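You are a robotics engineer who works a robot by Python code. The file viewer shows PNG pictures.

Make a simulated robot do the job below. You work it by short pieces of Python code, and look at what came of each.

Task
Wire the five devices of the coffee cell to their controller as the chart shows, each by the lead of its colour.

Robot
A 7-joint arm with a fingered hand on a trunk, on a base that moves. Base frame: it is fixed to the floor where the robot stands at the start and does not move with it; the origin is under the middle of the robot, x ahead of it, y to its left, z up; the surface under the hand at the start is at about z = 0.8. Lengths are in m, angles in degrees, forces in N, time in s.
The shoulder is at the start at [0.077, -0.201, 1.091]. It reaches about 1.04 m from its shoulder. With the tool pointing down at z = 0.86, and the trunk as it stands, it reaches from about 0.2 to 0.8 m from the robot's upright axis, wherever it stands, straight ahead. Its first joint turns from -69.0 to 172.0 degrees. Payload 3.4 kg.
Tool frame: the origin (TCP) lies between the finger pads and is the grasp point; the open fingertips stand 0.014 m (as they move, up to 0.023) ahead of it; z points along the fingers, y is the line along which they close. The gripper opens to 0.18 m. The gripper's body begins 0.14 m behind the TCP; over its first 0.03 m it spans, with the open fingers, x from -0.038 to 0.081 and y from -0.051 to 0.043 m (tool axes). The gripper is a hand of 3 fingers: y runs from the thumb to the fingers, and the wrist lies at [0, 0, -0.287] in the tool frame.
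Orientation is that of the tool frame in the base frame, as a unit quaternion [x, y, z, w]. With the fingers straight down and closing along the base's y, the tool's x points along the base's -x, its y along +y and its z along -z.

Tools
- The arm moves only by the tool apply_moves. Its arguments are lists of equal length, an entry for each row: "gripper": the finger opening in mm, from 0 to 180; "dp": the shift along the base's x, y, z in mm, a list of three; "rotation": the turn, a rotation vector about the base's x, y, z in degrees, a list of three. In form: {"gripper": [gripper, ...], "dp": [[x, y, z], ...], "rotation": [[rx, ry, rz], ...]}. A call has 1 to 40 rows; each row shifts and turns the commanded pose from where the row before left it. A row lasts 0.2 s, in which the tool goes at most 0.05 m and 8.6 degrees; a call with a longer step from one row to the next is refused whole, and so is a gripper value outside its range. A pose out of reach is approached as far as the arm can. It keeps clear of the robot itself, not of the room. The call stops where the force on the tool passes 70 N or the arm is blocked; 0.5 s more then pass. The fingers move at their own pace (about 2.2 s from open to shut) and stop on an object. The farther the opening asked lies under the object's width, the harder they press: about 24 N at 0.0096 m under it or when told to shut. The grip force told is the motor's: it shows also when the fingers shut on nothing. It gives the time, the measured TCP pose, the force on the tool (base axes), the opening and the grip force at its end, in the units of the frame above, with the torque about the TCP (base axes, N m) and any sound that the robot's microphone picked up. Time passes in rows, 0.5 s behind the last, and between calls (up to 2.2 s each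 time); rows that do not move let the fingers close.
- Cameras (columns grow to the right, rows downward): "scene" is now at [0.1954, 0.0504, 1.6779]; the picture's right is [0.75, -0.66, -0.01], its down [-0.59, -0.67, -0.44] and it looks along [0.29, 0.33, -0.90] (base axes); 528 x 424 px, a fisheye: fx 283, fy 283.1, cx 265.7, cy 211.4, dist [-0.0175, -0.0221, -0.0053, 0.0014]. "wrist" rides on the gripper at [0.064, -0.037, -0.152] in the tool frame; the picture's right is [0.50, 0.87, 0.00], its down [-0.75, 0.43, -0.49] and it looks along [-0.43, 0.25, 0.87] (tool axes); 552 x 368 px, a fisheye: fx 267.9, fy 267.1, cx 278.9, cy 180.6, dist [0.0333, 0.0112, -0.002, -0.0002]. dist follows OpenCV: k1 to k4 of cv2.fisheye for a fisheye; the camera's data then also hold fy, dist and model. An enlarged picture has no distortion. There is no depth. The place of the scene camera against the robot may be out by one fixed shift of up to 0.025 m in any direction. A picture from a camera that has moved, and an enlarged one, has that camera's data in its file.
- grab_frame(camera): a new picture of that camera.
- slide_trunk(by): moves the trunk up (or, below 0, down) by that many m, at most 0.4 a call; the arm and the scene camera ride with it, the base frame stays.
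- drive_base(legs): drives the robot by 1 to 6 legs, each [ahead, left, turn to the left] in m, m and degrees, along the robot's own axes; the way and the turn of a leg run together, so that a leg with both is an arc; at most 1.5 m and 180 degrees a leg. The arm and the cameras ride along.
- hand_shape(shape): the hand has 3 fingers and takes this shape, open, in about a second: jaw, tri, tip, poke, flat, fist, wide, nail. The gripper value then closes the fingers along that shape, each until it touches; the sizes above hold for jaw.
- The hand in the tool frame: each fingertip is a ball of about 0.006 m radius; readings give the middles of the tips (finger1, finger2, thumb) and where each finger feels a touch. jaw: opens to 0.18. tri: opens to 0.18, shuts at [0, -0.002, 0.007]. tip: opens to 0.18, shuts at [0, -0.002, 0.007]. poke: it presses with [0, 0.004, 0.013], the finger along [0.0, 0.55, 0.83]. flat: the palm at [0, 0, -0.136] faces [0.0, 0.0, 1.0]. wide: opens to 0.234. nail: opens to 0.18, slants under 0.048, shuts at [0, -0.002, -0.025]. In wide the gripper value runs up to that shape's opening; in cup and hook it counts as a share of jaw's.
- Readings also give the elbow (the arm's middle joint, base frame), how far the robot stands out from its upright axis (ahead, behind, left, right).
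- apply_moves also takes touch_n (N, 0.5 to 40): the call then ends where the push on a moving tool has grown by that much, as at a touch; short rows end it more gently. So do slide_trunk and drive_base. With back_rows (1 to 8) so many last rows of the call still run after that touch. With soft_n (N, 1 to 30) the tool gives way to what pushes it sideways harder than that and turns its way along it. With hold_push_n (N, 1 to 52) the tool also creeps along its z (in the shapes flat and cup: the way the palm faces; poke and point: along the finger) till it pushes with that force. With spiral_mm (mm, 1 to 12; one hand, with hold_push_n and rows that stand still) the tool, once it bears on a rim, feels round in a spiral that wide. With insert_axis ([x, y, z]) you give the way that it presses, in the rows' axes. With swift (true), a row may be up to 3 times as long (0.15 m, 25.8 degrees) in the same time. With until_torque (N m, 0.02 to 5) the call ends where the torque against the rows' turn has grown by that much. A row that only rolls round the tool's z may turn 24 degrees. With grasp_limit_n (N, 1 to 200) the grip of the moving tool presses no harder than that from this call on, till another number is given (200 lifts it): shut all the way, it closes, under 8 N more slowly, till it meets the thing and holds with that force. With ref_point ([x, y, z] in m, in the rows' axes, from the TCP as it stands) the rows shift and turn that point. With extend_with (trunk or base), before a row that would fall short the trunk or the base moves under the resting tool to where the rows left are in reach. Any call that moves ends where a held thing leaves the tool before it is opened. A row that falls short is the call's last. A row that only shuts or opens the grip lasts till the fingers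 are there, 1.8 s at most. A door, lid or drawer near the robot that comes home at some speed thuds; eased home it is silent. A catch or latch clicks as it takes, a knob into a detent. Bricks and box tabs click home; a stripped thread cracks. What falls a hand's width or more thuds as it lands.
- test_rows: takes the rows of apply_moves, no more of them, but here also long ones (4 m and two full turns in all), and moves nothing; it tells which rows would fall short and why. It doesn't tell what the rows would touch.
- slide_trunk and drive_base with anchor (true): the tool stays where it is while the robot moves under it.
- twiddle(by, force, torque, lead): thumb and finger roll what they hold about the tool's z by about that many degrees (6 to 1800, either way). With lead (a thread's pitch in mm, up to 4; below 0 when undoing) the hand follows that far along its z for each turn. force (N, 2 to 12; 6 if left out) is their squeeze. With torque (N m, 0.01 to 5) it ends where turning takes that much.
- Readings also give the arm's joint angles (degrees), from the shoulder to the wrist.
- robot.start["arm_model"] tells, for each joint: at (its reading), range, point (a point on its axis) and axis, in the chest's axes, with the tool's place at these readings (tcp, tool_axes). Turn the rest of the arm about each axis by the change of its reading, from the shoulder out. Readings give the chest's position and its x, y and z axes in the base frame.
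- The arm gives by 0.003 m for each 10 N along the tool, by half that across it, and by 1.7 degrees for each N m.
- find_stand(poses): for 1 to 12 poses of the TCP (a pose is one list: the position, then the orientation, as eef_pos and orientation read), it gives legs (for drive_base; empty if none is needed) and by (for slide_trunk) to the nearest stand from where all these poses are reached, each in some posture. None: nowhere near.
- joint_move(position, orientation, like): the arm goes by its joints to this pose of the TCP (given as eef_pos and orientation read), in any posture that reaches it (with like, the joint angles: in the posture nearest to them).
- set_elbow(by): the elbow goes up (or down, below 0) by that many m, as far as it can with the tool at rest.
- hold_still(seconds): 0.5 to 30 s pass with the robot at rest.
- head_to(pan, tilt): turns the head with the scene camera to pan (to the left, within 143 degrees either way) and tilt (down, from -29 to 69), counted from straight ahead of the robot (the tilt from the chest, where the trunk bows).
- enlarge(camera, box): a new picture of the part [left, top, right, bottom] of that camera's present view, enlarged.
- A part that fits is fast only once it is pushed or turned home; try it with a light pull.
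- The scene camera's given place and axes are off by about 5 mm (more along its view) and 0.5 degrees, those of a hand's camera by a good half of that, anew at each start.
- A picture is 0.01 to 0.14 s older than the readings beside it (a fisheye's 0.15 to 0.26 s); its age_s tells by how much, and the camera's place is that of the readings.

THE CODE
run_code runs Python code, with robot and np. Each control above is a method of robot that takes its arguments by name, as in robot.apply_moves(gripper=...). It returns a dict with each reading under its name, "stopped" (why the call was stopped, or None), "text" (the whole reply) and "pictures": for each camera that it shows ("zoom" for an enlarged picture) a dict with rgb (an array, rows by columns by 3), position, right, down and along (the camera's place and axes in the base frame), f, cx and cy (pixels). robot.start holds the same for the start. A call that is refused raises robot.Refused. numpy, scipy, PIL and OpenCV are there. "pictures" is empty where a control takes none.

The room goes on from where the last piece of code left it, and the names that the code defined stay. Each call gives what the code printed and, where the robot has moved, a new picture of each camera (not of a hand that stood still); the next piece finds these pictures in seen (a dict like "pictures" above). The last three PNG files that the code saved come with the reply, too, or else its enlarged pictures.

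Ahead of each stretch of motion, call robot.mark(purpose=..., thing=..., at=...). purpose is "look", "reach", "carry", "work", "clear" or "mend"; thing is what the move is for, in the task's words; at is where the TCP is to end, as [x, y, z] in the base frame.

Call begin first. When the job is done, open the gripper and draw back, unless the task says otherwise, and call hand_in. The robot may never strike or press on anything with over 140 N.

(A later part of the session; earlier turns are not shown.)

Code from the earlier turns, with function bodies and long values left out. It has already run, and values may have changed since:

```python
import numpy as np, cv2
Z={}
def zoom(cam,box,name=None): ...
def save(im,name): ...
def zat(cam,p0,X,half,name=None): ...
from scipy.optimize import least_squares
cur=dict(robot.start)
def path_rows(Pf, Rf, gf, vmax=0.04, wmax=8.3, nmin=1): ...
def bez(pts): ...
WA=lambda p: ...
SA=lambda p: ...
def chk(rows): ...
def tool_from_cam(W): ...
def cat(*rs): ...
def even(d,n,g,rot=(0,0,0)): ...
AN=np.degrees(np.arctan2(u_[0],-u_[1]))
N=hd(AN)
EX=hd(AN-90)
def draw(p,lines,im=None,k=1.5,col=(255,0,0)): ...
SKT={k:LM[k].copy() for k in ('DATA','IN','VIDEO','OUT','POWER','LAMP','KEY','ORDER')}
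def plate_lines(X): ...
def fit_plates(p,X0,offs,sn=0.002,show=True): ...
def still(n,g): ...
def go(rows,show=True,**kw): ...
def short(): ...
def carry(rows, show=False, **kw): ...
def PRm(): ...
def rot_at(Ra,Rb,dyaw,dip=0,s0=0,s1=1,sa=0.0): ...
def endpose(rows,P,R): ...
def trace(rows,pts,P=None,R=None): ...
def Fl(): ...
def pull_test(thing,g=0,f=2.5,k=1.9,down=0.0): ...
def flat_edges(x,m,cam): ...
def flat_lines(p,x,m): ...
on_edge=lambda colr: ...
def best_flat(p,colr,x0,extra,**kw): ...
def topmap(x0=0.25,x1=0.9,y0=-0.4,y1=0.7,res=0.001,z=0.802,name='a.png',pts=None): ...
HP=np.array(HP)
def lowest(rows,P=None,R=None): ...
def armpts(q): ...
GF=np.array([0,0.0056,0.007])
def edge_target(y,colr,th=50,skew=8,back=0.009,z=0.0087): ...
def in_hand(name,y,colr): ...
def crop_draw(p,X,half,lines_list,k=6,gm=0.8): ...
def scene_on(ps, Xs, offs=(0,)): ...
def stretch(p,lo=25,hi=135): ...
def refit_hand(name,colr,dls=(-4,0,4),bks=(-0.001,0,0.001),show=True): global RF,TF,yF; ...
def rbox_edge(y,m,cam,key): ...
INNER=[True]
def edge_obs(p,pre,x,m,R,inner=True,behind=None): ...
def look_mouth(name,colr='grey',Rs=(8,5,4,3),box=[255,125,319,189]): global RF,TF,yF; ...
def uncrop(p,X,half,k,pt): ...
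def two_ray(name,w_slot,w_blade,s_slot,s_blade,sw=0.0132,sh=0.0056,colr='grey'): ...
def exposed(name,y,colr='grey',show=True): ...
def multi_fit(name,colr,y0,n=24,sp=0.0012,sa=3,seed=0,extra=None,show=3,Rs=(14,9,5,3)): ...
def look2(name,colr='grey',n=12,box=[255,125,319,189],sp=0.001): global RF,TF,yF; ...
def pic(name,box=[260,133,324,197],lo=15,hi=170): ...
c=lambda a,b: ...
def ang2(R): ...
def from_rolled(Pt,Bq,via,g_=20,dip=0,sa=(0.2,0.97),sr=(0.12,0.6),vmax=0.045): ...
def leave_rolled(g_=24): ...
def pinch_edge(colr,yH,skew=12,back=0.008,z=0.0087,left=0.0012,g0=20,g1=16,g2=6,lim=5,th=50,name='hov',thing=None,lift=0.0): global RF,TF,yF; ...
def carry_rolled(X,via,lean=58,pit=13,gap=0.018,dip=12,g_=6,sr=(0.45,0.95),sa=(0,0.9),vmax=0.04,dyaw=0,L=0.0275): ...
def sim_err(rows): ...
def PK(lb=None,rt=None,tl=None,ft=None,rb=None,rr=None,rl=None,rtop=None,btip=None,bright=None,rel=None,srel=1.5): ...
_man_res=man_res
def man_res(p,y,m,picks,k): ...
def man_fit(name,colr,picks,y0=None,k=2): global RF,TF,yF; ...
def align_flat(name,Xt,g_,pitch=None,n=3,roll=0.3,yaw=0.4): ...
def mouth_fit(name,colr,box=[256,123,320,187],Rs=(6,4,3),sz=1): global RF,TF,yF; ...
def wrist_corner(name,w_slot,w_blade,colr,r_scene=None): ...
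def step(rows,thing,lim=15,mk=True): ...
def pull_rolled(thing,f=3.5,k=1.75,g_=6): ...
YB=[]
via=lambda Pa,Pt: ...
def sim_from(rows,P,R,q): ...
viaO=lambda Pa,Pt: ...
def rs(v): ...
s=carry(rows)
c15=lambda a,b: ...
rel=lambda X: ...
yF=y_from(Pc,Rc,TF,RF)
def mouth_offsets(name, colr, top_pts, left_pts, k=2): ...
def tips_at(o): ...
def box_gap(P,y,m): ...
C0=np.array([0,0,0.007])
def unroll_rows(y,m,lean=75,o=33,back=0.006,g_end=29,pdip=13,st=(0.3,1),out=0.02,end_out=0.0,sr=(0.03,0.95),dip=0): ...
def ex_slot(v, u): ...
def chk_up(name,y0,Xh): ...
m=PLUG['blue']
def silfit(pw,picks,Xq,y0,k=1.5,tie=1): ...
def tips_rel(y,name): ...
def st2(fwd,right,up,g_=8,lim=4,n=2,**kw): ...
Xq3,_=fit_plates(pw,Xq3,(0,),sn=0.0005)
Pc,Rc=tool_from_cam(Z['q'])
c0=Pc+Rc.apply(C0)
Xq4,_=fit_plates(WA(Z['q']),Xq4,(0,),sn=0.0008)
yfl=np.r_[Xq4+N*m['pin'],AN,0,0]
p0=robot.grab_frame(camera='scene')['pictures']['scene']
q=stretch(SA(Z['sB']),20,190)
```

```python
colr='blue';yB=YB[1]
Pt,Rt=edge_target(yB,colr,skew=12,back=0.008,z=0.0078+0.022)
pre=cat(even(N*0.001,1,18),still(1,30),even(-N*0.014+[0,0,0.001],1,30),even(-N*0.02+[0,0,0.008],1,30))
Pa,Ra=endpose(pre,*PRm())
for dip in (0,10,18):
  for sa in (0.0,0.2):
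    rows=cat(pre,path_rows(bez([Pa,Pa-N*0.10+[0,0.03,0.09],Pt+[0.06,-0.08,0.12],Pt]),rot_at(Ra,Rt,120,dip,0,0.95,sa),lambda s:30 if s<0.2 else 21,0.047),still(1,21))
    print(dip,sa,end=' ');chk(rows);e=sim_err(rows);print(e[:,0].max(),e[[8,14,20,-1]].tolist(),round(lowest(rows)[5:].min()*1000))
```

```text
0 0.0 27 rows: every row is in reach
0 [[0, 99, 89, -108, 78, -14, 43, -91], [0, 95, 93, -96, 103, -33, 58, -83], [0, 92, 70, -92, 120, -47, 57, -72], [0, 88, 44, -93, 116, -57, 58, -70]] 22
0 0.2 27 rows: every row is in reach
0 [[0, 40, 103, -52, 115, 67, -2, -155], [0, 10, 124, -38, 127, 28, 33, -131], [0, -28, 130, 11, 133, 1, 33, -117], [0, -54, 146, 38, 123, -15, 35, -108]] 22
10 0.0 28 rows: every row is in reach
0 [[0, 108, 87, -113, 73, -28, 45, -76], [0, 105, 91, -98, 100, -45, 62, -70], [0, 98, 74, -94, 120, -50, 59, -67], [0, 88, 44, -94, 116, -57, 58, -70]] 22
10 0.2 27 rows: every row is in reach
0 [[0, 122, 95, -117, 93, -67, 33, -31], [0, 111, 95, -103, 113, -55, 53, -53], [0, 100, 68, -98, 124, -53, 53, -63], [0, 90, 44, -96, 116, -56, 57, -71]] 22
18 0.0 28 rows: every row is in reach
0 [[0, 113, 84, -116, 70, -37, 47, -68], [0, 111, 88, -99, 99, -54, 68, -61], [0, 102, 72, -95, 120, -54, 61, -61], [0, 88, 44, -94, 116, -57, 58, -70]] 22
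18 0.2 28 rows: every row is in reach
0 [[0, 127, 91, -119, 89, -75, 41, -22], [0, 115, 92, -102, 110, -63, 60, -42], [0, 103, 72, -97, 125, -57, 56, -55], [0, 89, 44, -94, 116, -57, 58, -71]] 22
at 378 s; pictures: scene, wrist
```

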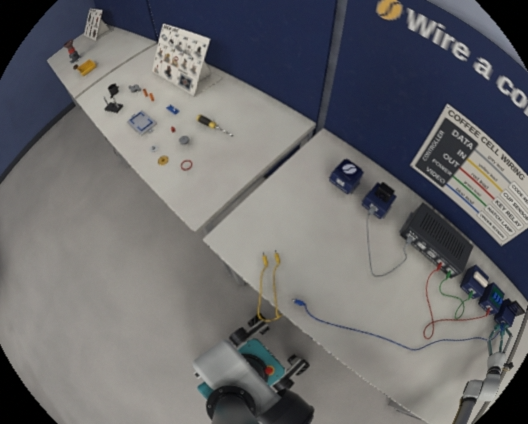

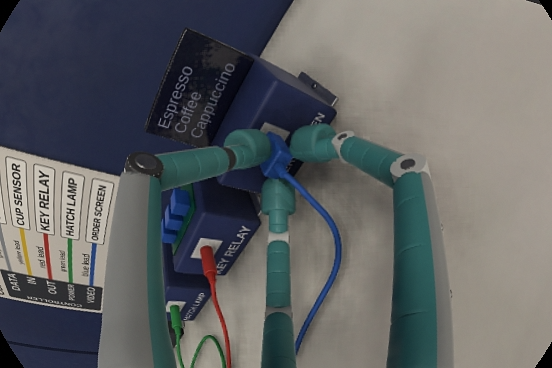

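```python
robot.mark(purpose="clear",thing="blue plug in the ORDER SCREEN socket",at=list(Pa))
go(pre,False);short()
rows=cat(path_rows(bez([Pa,Pa-N*0.10+[0,0.03,0.09],Pt+[0.06,-0.08,0.12],Pt]),rot_at(Ra,Rt,120,10,0,0.95,0.0),lambda s:30 if s<0.2 else 21,0.047),still(1,21))
robot.mark(purpose="reach",thing="second plug of the blue lead",at=list(Pt))
if chk(rows): go(rows,False);short();print(cur['joint angles'],Pt)
Z['hov']=zoom('wrist',[240,115,350,225]);INNER[0]=True
yH,ims,sc=best_flat(WA(Z['hov']),colr,yB,on_edge(colr),heads=range(-6,7,3),span=70);save(ims[0],'a.png')
```

```text
t 380.4 P [0.7562, -0.2889, 0.8496] F [0.4, -0.1, 0.2] open 0.0299 grip 0.1 tips [[19.2, 9.9, 8.2], [-17.8, 10.2, 7.0], [-0.4, -21.2, 7.5]] [] 
24 rows: every row is in reach
 t 386.2 P [0.3278, 0.4021, 0.8397] F [0.2, -0.1, -0.2] open 0.0212 grip 0.0 tips [[14.3, 7.7, 7.3], [-14.4, 8.3, 6.9], [-0.2, -16.7, 7.4]] [] 
[105.9, 42.9, -115.5, 118.7, -43.5, 46.1, -80.6] [0.3294 0.4012 0.8386]
flat fit [  0.3175   0.4255   0.8104 116.478   -0.0647  89.465 ] 
 sd [0.0003 0.0002 0.0004 0.2195 0.2603 0.3583] n [179] score 158 extra [ 0.3 -0.2 -1.1]
at 386 s; pictures: scene, wrist, a.png
```

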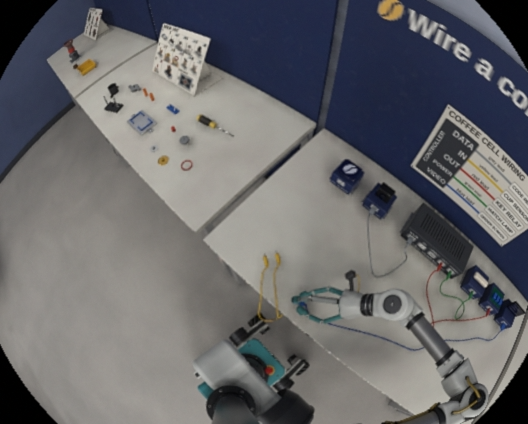

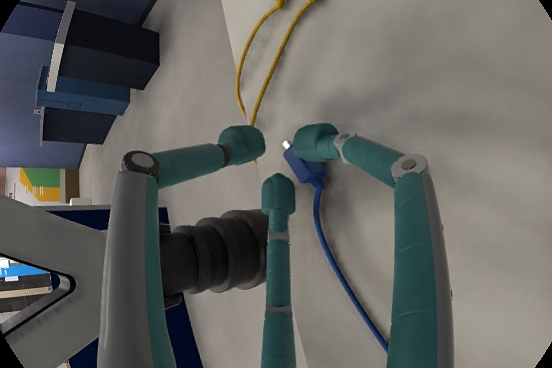

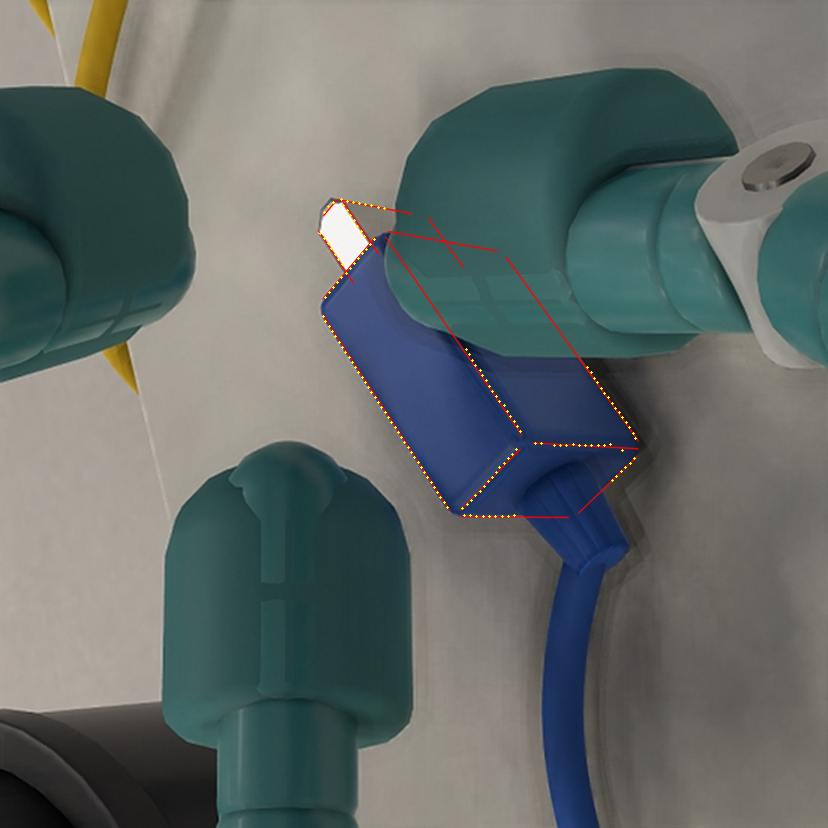

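```python
pinch_edge(colr,yH,skew=12,back=0.008,z=0.0077,left=0.0012,g0=23,g1=21,g2=6,lim=5,thing="second plug of the blue lead")
print(np.round(Fl(),1))
```

```text
shift [  2.2  -3.2 -23.5] turn [-0.1 -0.2  2.8]
 t 388.4 P [0.3298, 0.3978, 0.8168] F [0.0, -0.2, 3.4] open 0.0187 grip 4.8 tips [[10.5, 6.1, 7.0], [-9.4, 4.8, 7.6], [-0.9, -15.0, 6.9]] ['mean force: [0.43, -0.03, 2.9]', 'touch: [[0.007, 0.0045, 0.0066], [-0.0055, 0.0047, 0.0056], [0.0005, -0.0131, 0.0087]]'] 
107 [  0.3181   0.424    0.8113 118.3442   0.7175  90.2675]
106 [  0.3151   0.4255   0.8079 118.5089  -0.201   89.0054]
105 [  0.3151   0.4254   0.808  118.6423  -0.1951  88.7704]
lean 49.1 skew 10.6 roll skew 0.1 pinch from rear 8.0 off the axis -4.5 -3.0
[0.4 0.1 2.9]
at 388 s; pictures: scene, wrist, a.png
```

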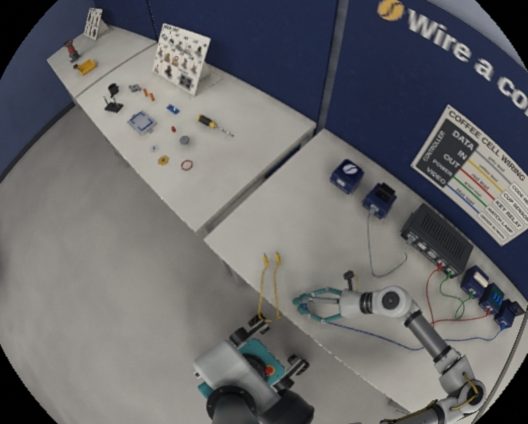

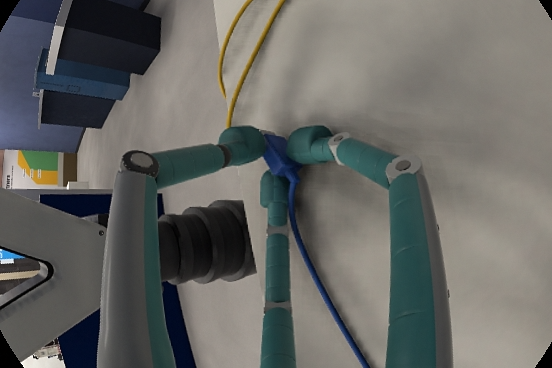

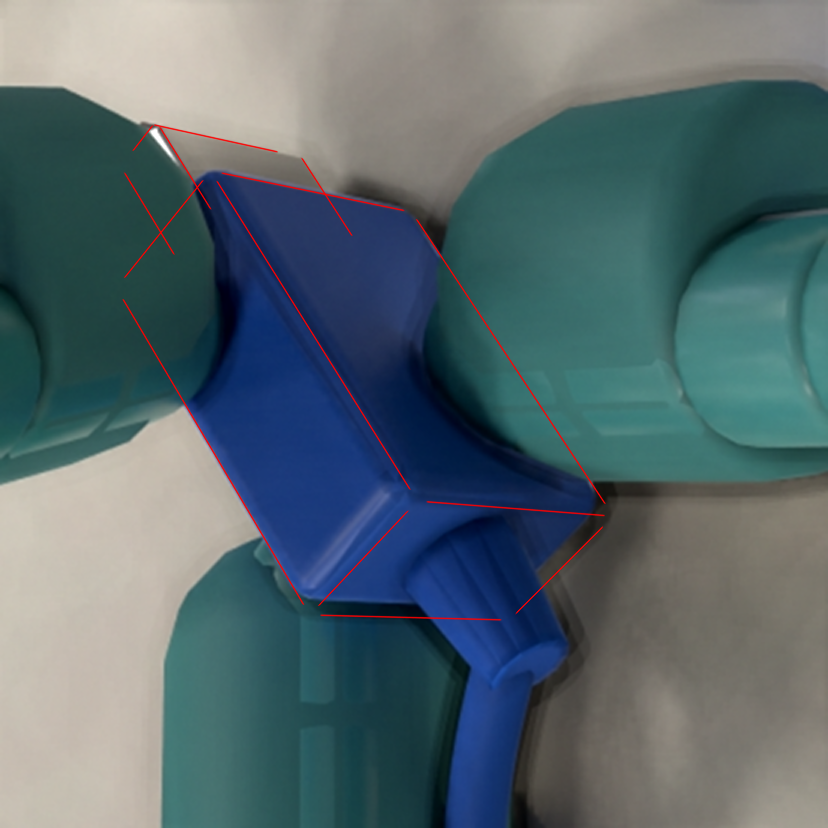

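```python
pw=WA(Z['closed']);print([ (e[3],e[2]) for e in flat_edges(yF,m,np.array(pw['position'])) if e[4]==0])
Xs=SKT['VIDEO']+np.array([-0.0004,0.0038,0])
viaV=lambda Pa,Pt:[Pa+[0.0,-0.01,0.07],Pt-N*0.16+[0,0.02,0.07]]
for dip in (-15,0,12):
  for sr,sa in (((0.5,0.97),(0,0.8)),((0.35,0.95),(0,0.9))):
    rows,Pt=carry_rolled(Xs,viaV,lean=60,dip=dip,sr=sr,sa=sa)
    print(dip,sr,end=' ');chk(rows);e=sim_err(rows);n=len(e);print(e[:,0].max(),e[[n//4,n//2,3*n//4,-1]].tolist(),np.round(lowest(rows)[3:].min()*1000,1))
```

```text
[((0, 1, 1), False), ((0, 1, -1), True), ((0, -1, 1), True), ((1, 1, 1), True), ((1, 1, -1), False), ((1, -1, -1), True), ((2, 1, 1), True), ((2, -1, 1), False), ((2, -1, -1), True)]
-15 (0.5, 0.97) 28 rows: would fall short: row 13, 14, 15, 16, 17, 18, 19, 20 (row 13: joint 4 at its end (1 is at the shoulder); short by 0.019 m and 8.0 degrees; another posture of the arm reaches the last pose; with extend_with the robot looks for a place from which the rows are in reach)
100 [[0, 80, 75, -100, 135, -49, 16, -73], [100, 94, 64, -127, 144, -23, -67, -99], [0, 87, 35, -112, 133, -1, -114, -138], [0, 96, 27, -125, 114, 5, -108, -148]] 7.9
-15 (0.35, 0.95) 26 rows: would fall short: row 13, 14, 15, 16, 17, 18, 19, 20 (row 13: joint 4 at its end (1 is at the shoulder); short by 0.014 m and 6.0 degrees; another posture of the arm reaches the last pose; with extend_with the robot looks for a place from which the rows are in reach)
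100 [[0, 81, 72, -99, 130, -41, 26, -82], [93, 69, 73, -68, 144, -158, 50, 29], [0, 112, 30, -116, 136, -162, 104, 41], [0, 119, 8, -134, 107, -148, 98, 41]] 7.9
0 (0.5, 0.97) 27 rows: would fall short: row 12, 13, 14, 15, 16 (row 12: joint 4 at its end (1 is at the shoulder); short by 0.02 m and 7.0 degrees; another posture of the arm reaches the last pose; with extend_with the robot looks for a place from which the rows are in reach)
53 [[0, 104, 67, -109, 133, -71, 29, -36], [53, 101, 59, -88, 144, -141, 72, 59], [0, 123, 14, -124, 121, -137, 103, 62], [0, 120, 7, -136, 106, -146, 96, 43]] 7.9
0 (0.35, 0.95) 24 rows: would fall short: row 11, 12, 13, 14, 15, 16 (row 11: joint 4 at its end (1 is at the shoulder); short by 0.019 m and 8.0 degrees; another posture of the arm reaches the last pose; with extend_with the robot looks for a place from which the rows are in reach)
75 [[0, 103, 69, -108, 132, -68, 30, -41], [75, 101, 60, -90, 144, -145, 72, 38], [0, 119, 17, -123, 125, -148, 107, 49], [0, 119, 8, -135, 107, -147, 97, 42]] 7.9
12 (0.5, 0.97) 27 rows: every row is in reach
0 [[0, 115, 58, -111, 132, -77, 39, -21], [0, 116, 52, -98, 142, -124, 72, 60], [0, 126, 9, -126, 116, -129, 101, 64], [0, 120, 6, -137, 106, -146, 96, 43]] 7.9
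12 (0.35, 0.95) 24 rows: would fall short: row 12, 13 (row 12: joint 4 at its end (1 is at the shoulder); short by 0.019 m and 8.0 degrees; another posture of the arm reaches the last pose; with extend_with the robot looks for a place from which the rows are in reach)
21 [[0, 114, 60, -110, 131, -73, 41, -26], [21, 117, 48, -100, 144, -131, 77, 45], [0, 124, 9, -128, 120, -137, 104, 56], [0, 120, 7, -136, 106, -146, 96, 43]] 7.9
at 388 s; pictures: scene, wrist
```

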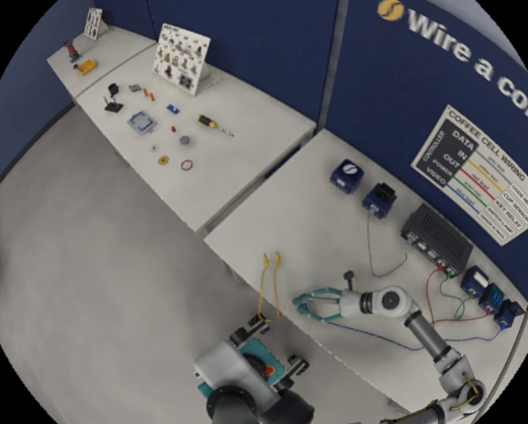

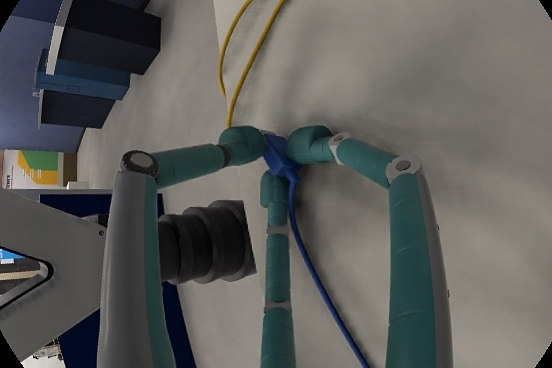

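```python
picks=[((1,1,1),[(235,173),(400,207)],0.7),((0,1,-1),[(425,230),(438,252),(596,492)],1.0),((0,-1,1),[(192,412),(295,585)],0.7),((2,-1,-1),[(590,520),(545,562)],1.0),((1,-1,-1),[(325,599),(410,603)],0.7),((0,1,1),[(260,260),(390,485)],3),((2,-1,1),[(380,510),(320,580)],3)]
sc_=np.array([.001]*3+[1]*3);y0=yF.copy()
s=least_squares(lambda v:np.r_[_man_res(pw,y0+v*sc_,m,picks,1.5),((y0+v*sc_)[2]-0.8101)/0.001,(y0+v*sc_)[4]/1,((y0+v*sc_)[5]-90)/1.5],np.zeros(6));yF=y0+s.x*sc_;print(np.round(yF,4),np.round(s.fun,1));TF,RF=in_hand('closed',yF,colr)
viaV=lambda Pa,Pt:[Pa+[0.10,-0.01,0.09],Pt-N*0.11+[0,0.01,0.07]]
for dip in (6,12,18):
  for sr,sa in (((0.5,0.97),(0.05,0.85)),((0.5,0.97),(0.15,0.92))):
    rows,Pt=carry_rolled(Xs,viaV,lean=60,dip=dip,sr=sr,sa=sa)
    print(dip,sa,end=' ');chk(rows);e=sim_err(rows);n=len(e);print(e[:,0].max(),e[:,4].max(),e[[n//4,n//2,3*n//4,-1]].tolist(),np.round(lowest(rows)[3:].min()*1000,1))
print(np.round(armpts(e[-1,1:]),3))
```

```text
Traceback (most recent call last):
  File "code295", line 3, in <module>
    s=least_squares(lambda v:np.r_[_man_res(pw,y0+v*sc_,m,picks,1.5),((y0+v*sc_)[2]-0.8101)/0.001,(y0+v*sc_)[4]/1,((y0+v*sc_)[5]-90)/1.5],np.zeros(6));yF=y0+s.x*sc_;print(np.round(yF,4),np.round(s.fun,1));TF,RF=in_hand('closed',yF,colr)
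  File "code295", line 3, in <lambda>
    s=least_squares(lambda v:np.r_[_man_res(pw,y0+v*sc_,m,picks,1.5),((y0+v*sc_)[2]-0.8101)/0.001,(y0+v*sc_)[4]/1,((y0+v*sc_)[5]-90)/1.5],np.zeros(6));yF=y0+s.x*sc_;print(np.round(yF,4),np.round(s.fun,1));TF,RF=in_hand('closed',yF,colr)
                                   ~~~~~~~~^^^^^^^^^^^^^^^^^^^^^^^^^
  File "code199", line 13, in man_res
    a,b=proj(p,E);d=(b-a)/np.linalg.norm(b-a);r+=list(((pts-a)@[-d[1],d[0]])/sg)
                                                                 ~^^^
IndexError: invalid index to scalar variable.
at 388 s; pictures: none, as the robot has not moved
```

```python
picks=[((1,1,1),[(235,173),(400,207)],0.7),((0,-1,1),[(425,230),(438,252),(596,492)],1.0),((0,1,-1),[(192,412),(295,585)],0.7),((2,-1,-1),[(590,520),(545,562)],1.0),((1,-1,-1),[(325,599),(410,603)],0.7),((0,1,1),[(260,260),(390,485)],3),((2,-1,1),[(380,510),(320,580)],3)]
s=least_squares(lambda v:np.r_[_man_res(pw,y0+v*sc_,m,picks,1.5),((y0+v*sc_)[2]-0.8101)/0.001,(y0+v*sc_)[4]/1,((y0+v*sc_)[5]-90)/1.5],np.zeros(6),bounds=(-8,8));yF=y0+s.x*sc_;print(np.round(yF,4),np.round(s.fun,1));TF,RF=in_hand('closed',yF,colr)
viaV=lambda Pa,Pt:[Pa+[0.10,-0.01,0.09],Pt-N*0.11+[0,0.01,0.07]]
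for dip in (6,12,18):
  for sr,sa in (((0.5,0.97),(0.05,0.85)),((0.5,0.97),(0.15,0.92))):
    rows,Pt=carry_rolled(Xs,viaV,lean=60,dip=dip,sr=sr,sa=sa)
    print(dip,sa,end=' ');chk(rows);e=sim_err(rows);n=len(e);print(e[:,0].max(),e[:,4].max(),e[[n//4,n//2,3*n//4,-1]].tolist(),np.round(lowest(rows)[3:].min()*1000,1))
print(np.round(armpts(e[-1,1:]),3))
```

```text
[  0.3156   0.4253   0.8083 118.9502  -0.5716  89.2461] [-0.2 -0.4  0.8 -0.  -0.4 -0.4  1.   1.2 -1.1  0.5 -0.  -0.7 -2.6 -0.2  0.2 -1.8 -0.6 -0.5]
lean 50.4 skew 9.9 roll skew -0.6 pinch from rear 5.8 off the axis -2.1 -1.7
6 (0.05, 0.85) 26 rows: every row is in reach
0 137 [[0, 108, 60, -107, 121, -60, 40, -46], [0, 113, 56, -99, 136, -131, 63, 48], [0, 120, 18, -120, 119, -140, 101, 55], [0, 119, 7, -136, 107, -146, 97, 43]] 7.9
6 (0.15, 0.92) 26 rows: every row is in reach
0 136 [[0, 104, 58, -104, 113, -51, 49, -63], [0, 112, 63, -100, 132, -125, 49, 26], [0, 115, 28, -114, 126, -151, 100, 44], [0, 119, 8, -135, 107, -147, 97, 42]] 7.9
12 (0.05, 0.85) 26 rows: every row is in reach
0 133 [[0, 112, 57, -108, 120, -64, 44, -39], [0, 118, 53, -101, 133, -124, 64, 46], [0, 122, 15, -122, 116, -136, 101, 56], [0, 120, 7, -136, 106, -146, 97, 43]] 7.9
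12 (0.15, 0.92) 26 rows: every row is in reach
0 134 [[0, 109, 55, -105, 113, -55, 52, -56], [0, 116, 60, -101, 131, -120, 53, 25], [0, 117, 25, -116, 123, -147, 100, 47], [0, 119, 8, -135, 107, -147, 97, 42]] 7.9
18 (0.05, 0.85) 27 rows: every row is in reach
0 130 [[0, 115, 52, -109, 119, -65, 49, -36], [0, 120, 52, -103, 129, -113, 61, 39], [0, 123, 12, -123, 113, -132, 100, 57], [0, 120, 7, -136, 106, -146, 96, 43]] 7.9
18 (0.15, 0.92) 26 rows: every row is in reach
0 131 [[0, 113, 52, -106, 112, -59, 55, -50], [0, 119, 56, -103, 128, -115, 57, 25], [0, 120, 22, -118, 121, -142, 100, 49], [0, 119, 7, -136, 107, -147, 97, 42]] 7.9
[[[ 0.074  0.201  1.094]
  [ 0.074  0.126  1.094]
  [ 0.183  0.112  1.13 ]
  [ 0.446  0.101  1.193]
  [ 0.48   0.182  1.115]
  [ 0.457  0.307  0.899]
  [ 0.506  0.285  0.888]]

 [[-0.003 -1.    -0.   ]
  [ 0.314 -0.001 -0.949]
  [ 0.942 -0.125  0.312]
  [-0.133  0.714  0.687]
  [ 0.02   0.695 -0.719]
  [-0.428 -0.644 -0.635]
  [ 0.894 -0.403 -0.195]]]
at 388 s; pictures: scene, wrist
```

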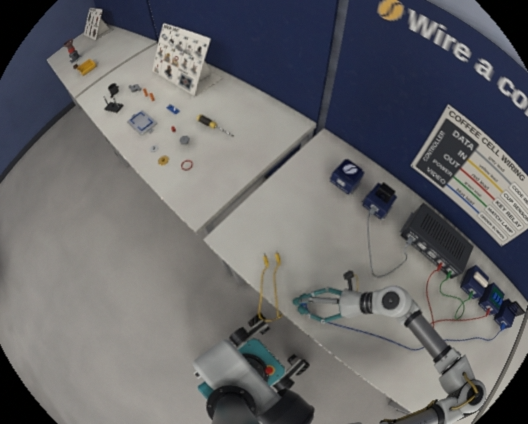

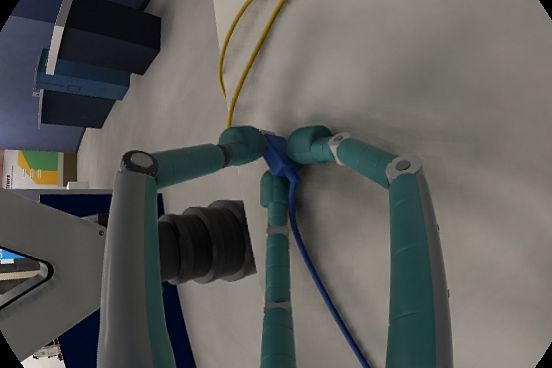

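```python
def lead_pts(X,side):
    # a seated plug and its cord drooping to the bench
    return np.array([X-N*t+EX*side*max(0,t-0.036)**2*4+[0,0,-min(0.04,max(0,t-0.036)*0.75)] for t in np.linspace(0,0.12,25)])
OB={'grey':lead_pts(np.array([0.7555,0.287,0.8416]),1),'red':lead_pts(SKT['OUT']+[0,0.003,0],0)}
def hand_dense():
    L=[]
    for k in range(3):
        a=HP[3*k:3*k+3];base=np.r_[a[0,:2]*0.55,-0.14,0.0085]
        for p_,q_ in ((base,a[0]),(a[0],a[1]),(a[1],a[2])): L+=[p_+(q_-p_)*t for t in np.linspace(0,1,6)]
    return np.array(L)
HD=hand_dense()
def gaps(rows,P=None,R=None,OB=OB):
    T=trace(rows,HD[:,:3],P,R);o={}
    for k,pts in OB.items():
        rad=np.where(np.arange(len(pts))<6,0.009,0.003)
        D=np.linalg.norm(T[:,:,None]-pts[None,None],axis=-1)-HD[None,:,3,None]-rad;o[k]=(round(D.min()*1000,1),int(np.unravel_index(D.argmin(),D.shape)[0]),round(D[-1].min()*1000,1))
    return o
viaV=lambda Pa,Pt:[Pa+[0.10,-0.03,0.09],Pt-N*0.10+EX*0.06+[0,0,0.07]]
rows,Pt=carry_rolled(Xs,viaV,lean=60,dip=12,sr=(0.5,0.97),sa=(0.05,0.87))
chk(rows);e=sim_err(rows);print(e[:,0].max(),e[:,4].max(),e[-1],np.round(lowest(rows)[3:].min(1)*1000),gaps(rows))
print(gaps(cat(rows,even(N*0.022+[0,0,-0.008],2,6))))
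print(np.round(trace(rows,np.array([GF]))[:,0],3)[::2])
```

```text
26 rows: every row is in reach
0 133 [   0  119    8 -135  107 -147   97   42] [43. 53. 60. 65. 70. 73. 76. 77. 76. 75. 73. 70. 67. 62. 57. 51. 45. 36. 27. 20. 13.  8.  8.] {'grey': (np.float64(23.5), 24, np.float64(23.5)), 'red': (np.float64(37.0), 23, np.float64(38.9))}
{'grey': (np.float64(6.8), 27, np.float64(6.8)), 'red': (np.float64(34.6), 27, np.float64(34.6))}
[[0.336 0.396 0.813]
 [0.371 0.377 0.837]
 [0.417 0.344 0.859]
 [0.457 0.312 0.872]
 [0.496 0.281 0.88 ]
 [0.533 0.252 0.884]
 [0.565 0.228 0.885]
 [0.593 0.208 0.884]
 [0.619 0.191 0.882]
 [0.646 0.178 0.878]
 [0.674 0.171 0.871]
 [0.702 0.173 0.859]
 [0.721 0.183 0.848]]
at 388 s; pictures: scene, wrist
```

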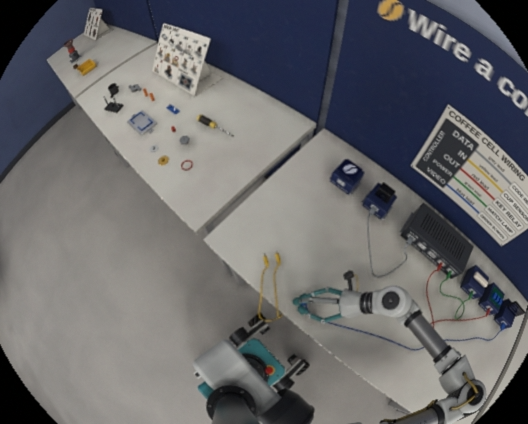

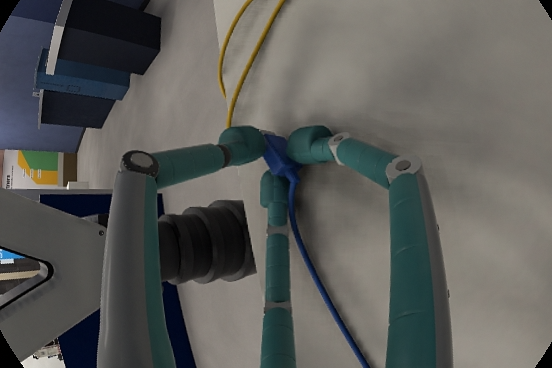

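```python
robot.mark(purpose="carry",thing="second blue plug to the controller's VIDEO socket",at=list(Pt))
print(carry(rows,grasp_limit_n=5));short();print(cur['joint angles'],np.round(Fl(),1))
Z['prew']=zoom('wrist',[175,55,375,255]);pw=WA(Z['prew'])
Xs,_=fit_plates(pw,Xs,(-0.0495,0,0.0495))
save(draw(stretch(pw,10,190),plate_lines(Xs)+plate_lines(Xs+EX*0.0495)+plate_lines(Xs-EX*0.0495),k=1.5),'b.png')
pic('pre')
```

```text
ok
 t 394.2 P [0.717, 0.1918, 0.8475] F [0.3, -0.2, -0.4] open 0.0144 grip 4.8 tips [[10.5, 6.1, 7.0], [-8.9, 3.5, 7.0], [-0.5, -10.7, 6.1]] ['touch: [[0.0066, 0.0063, 0.0073], [-0.0052, 0.0037, 0.0069], [0.0002, -0.0065, 0.0082]]'] 
[121.3, 5.3, -136.9, 107.2, -144.5, 97.0, 44.4] [ 0.3  0.2 -0.4]
socket [0.765  0.1876 0.8418] n 0.78 spacing 0.9966 rot [-0.04  0.21 -0.37] pts [[15, 15, 15, 15], [12, 15, 15, 0], 0] med mm 0.01
at 394 s; pictures: scene, wrist, b.png, a.png, c.png
```

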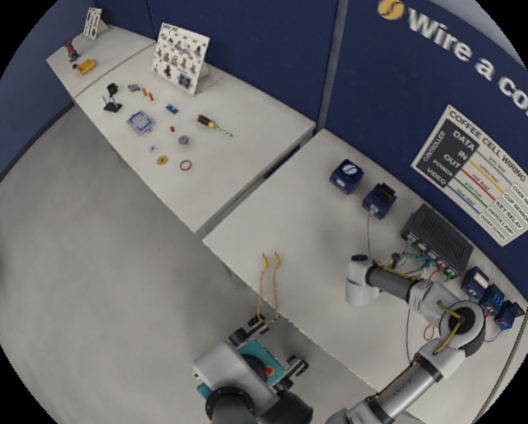

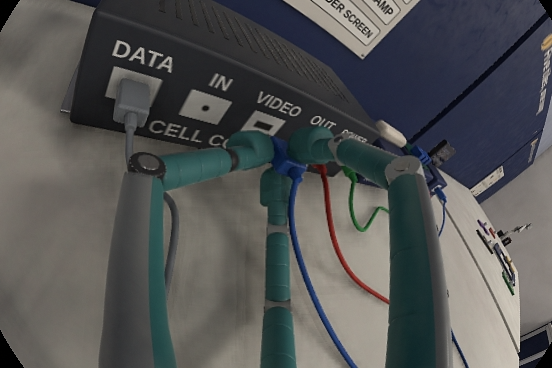

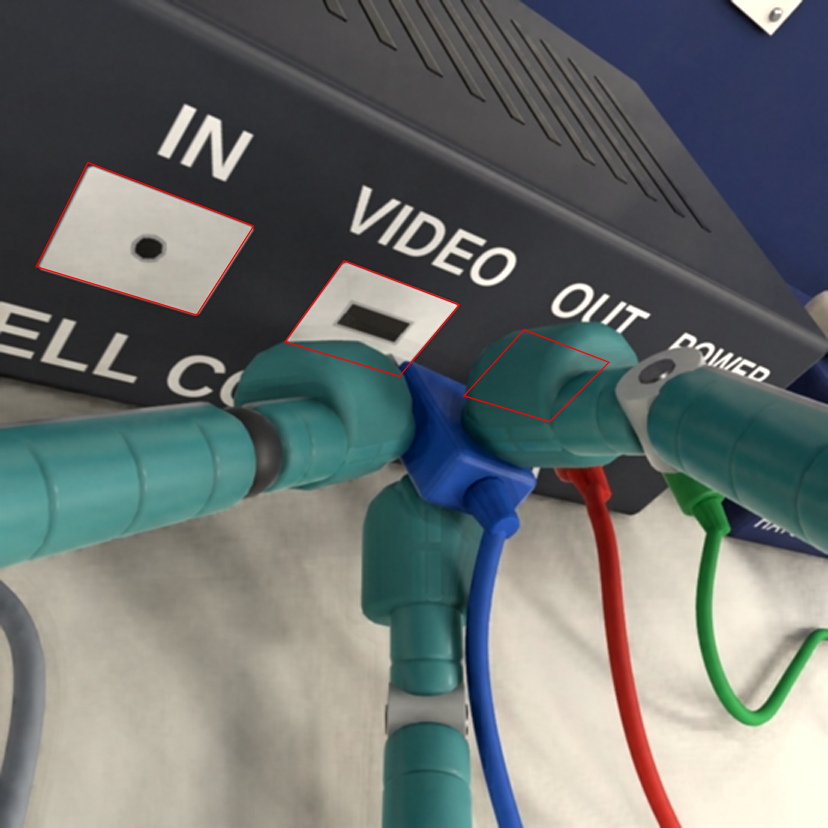

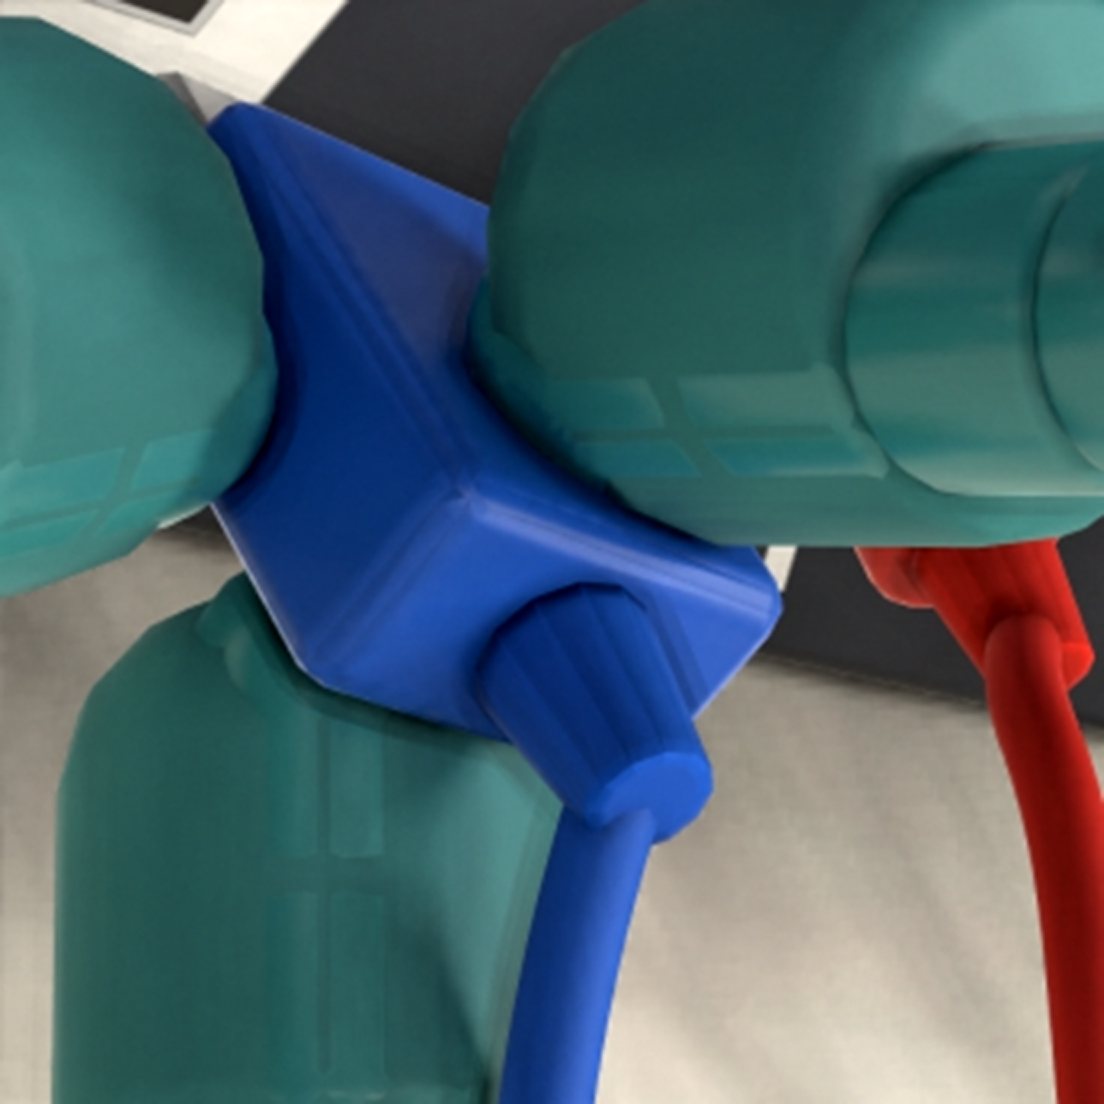

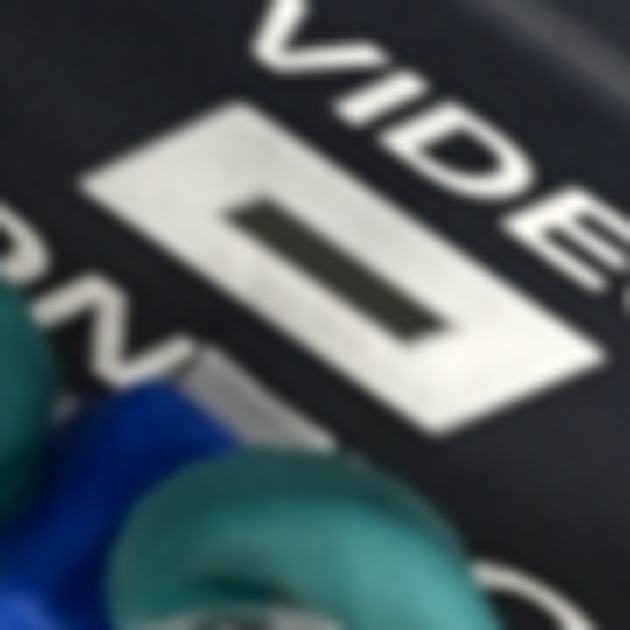

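```python
SKT['VIDEO']=Xs.copy();SKT['IN']=Xs-EX*0.0494
d=man_fit('pre',colr,PK(lb=[(218,508),(295,655)],rt=[(760,555),(776,587)],tl=[(270,170),(455,470)],ft=[(275,108),(480,203)],rb=[(340,693),(490,738)],rr=[(768,635),(700,712)],rl=[(440,520),(325,650)],rtop=[(490,510),(750,600)],btip=[(183,74),(228,97)],rel=[(645,797)]))
print(ang2(PRm()[1]))
q=stretch(scene_on(Z['spre'],Xs),20,190)
raw,im=crop_draw(q,yF[:3]-N*0.008,100,[(plate_lines(Xs),(0,120,255)),(flat_lines(q,yF,m),(255,0,0))],k=3.5,gm=1);save(np.hstack([raw,im]),'c.png')
```

```text
[ 0.7506  0.1838  0.844   2.8443 -8.7336  3.1656] [ 0.9  0.1  2.8 -0.1 -0.4  1.1  4.3 -0.3 -1.9 -0.7 -0.3 -0.6  0.2 -1.2 -1.6 -0.8  0.5  0.6 -0.   1.8]
lean 62.8 skew 3.9 roll skew 4.0 pinch from rear 6.3 off the axis 1.2 -1.8
to go: fwd,right,up [14.72 -2.33 -2.12] yaw err -2.9 pitch -8.7 roll 3.2
(np.float64(5.779127148491602), np.float64(59.88579905069289), np.float64(-90.20352942409242), np.float64(12.685417052636598))
head picture shift px [-4.1  3.1]
at 394 s; pictures: a.png, c.png
```

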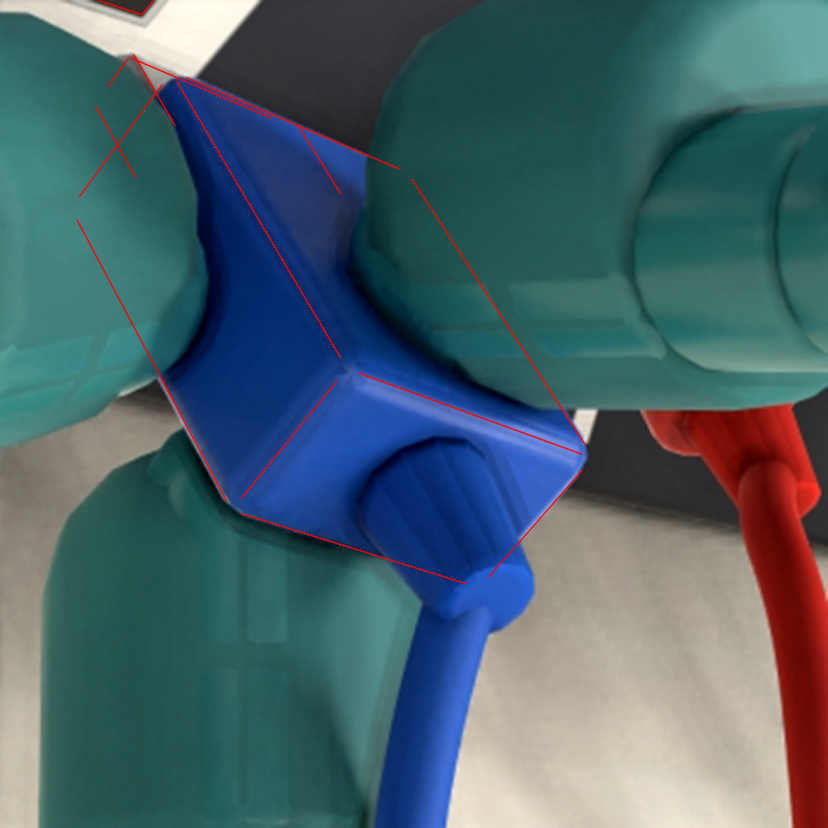

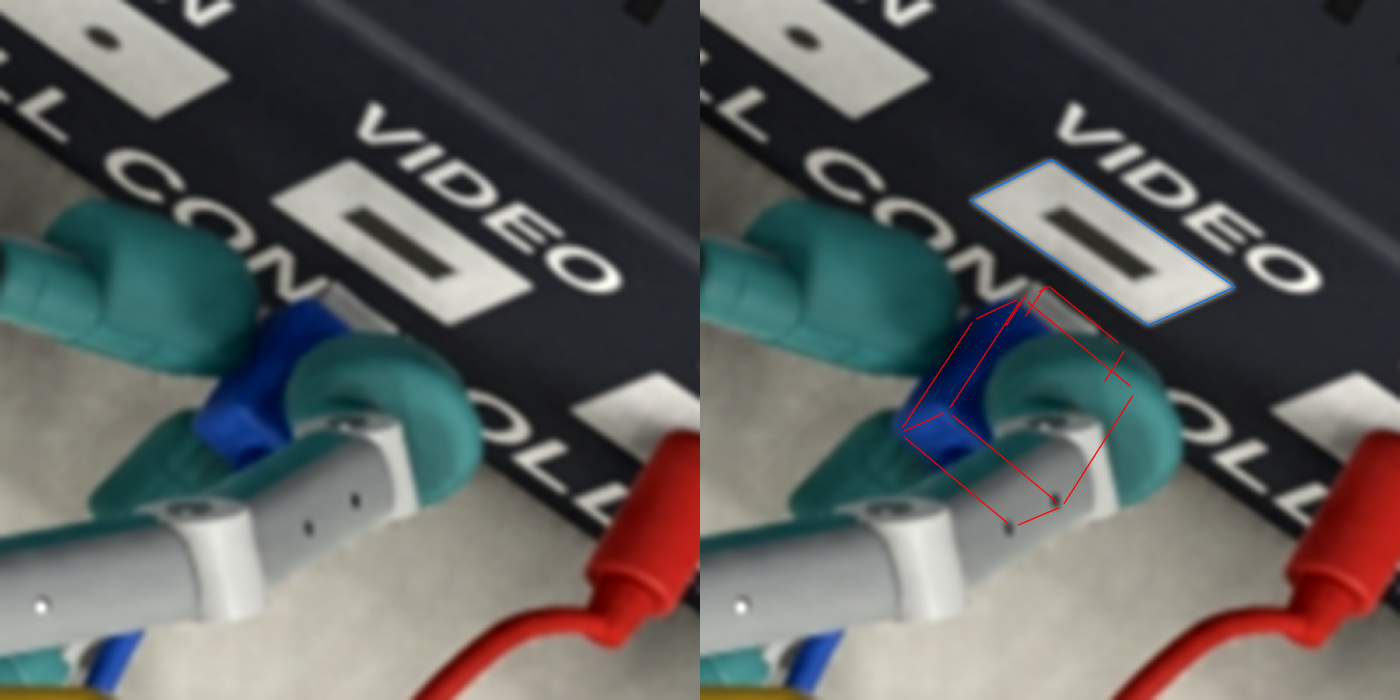

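```python
rows,Pt=align_flat('pre',Xs-N*0.0028+[0,0,0.0004],6,pitch=-9.5,n=2)
print(np.round(lowest(rows)[-1].min()*1000,1),gaps(rows))
robot.mark(purpose="carry",thing="second blue plug to the controller's VIDEO socket",at=list(Pt))
go(cat(rows,still(1,6)),False,grasp_limit_n=5);short()
Z['prew']=zoom('wrist',[175,55,375,255]);Xs2,_=fit_plates(WA(Z['prew']),Xs,(-0.0495,0));Xs=Xs2
mouth_fit('mid',colr)
```

```text
align shift [11.2  1.4 -1.7] turn [-2.9  0.5  3.8]
5.7 {'grey': (np.float64(15.6), 1, np.float64(15.6)), 'red': (np.float64(37.2), 1, np.float64(37.2))}
 t 395.3 P [0.7264, 0.1931, 0.8467] F [0.0, 0.8, 0.1] open 0.0166 grip 5.1 tips [[10.5, 6.1, 7.0], [-8.9, 3.5, 7.0], [-0.1, -11.9, 4.9]] ['touch: [[0.0065, 0.0058, 0.0079], [-0.0046, 0.0041, 0.0067], [0.0009, -0.0056, 0.0073]]'] 
socket [0.7636 0.1884 0.8416] n 0.7787 spacing 0.9973 rot [-0.01  0.05 -0.46] pts [[15, 15, 15, 15], [6, 9, 15, 0]] med mm 0.009
flat fit [  0.7593   0.1873   0.8426   2.5588 -11.033   -0.6739] 
 sd [0.0003 0.0002 0.0001 0.394  0.2252 0.2975] n [58] score 46 extra [-0.6  0.1  1.3 -0.1  0.3 -1.7]
lean 66.2 skew 2.5 roll skew 3.8 pinch from rear 7.1 off the axis 0.1 -2.5
head picture shift px [-0.7  2.6]
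to go: fwd,right,up [ 4.38 -0.66 -0.98]
at 395 s; pictures: scene, wrist, a.png, b.png, c.png
```

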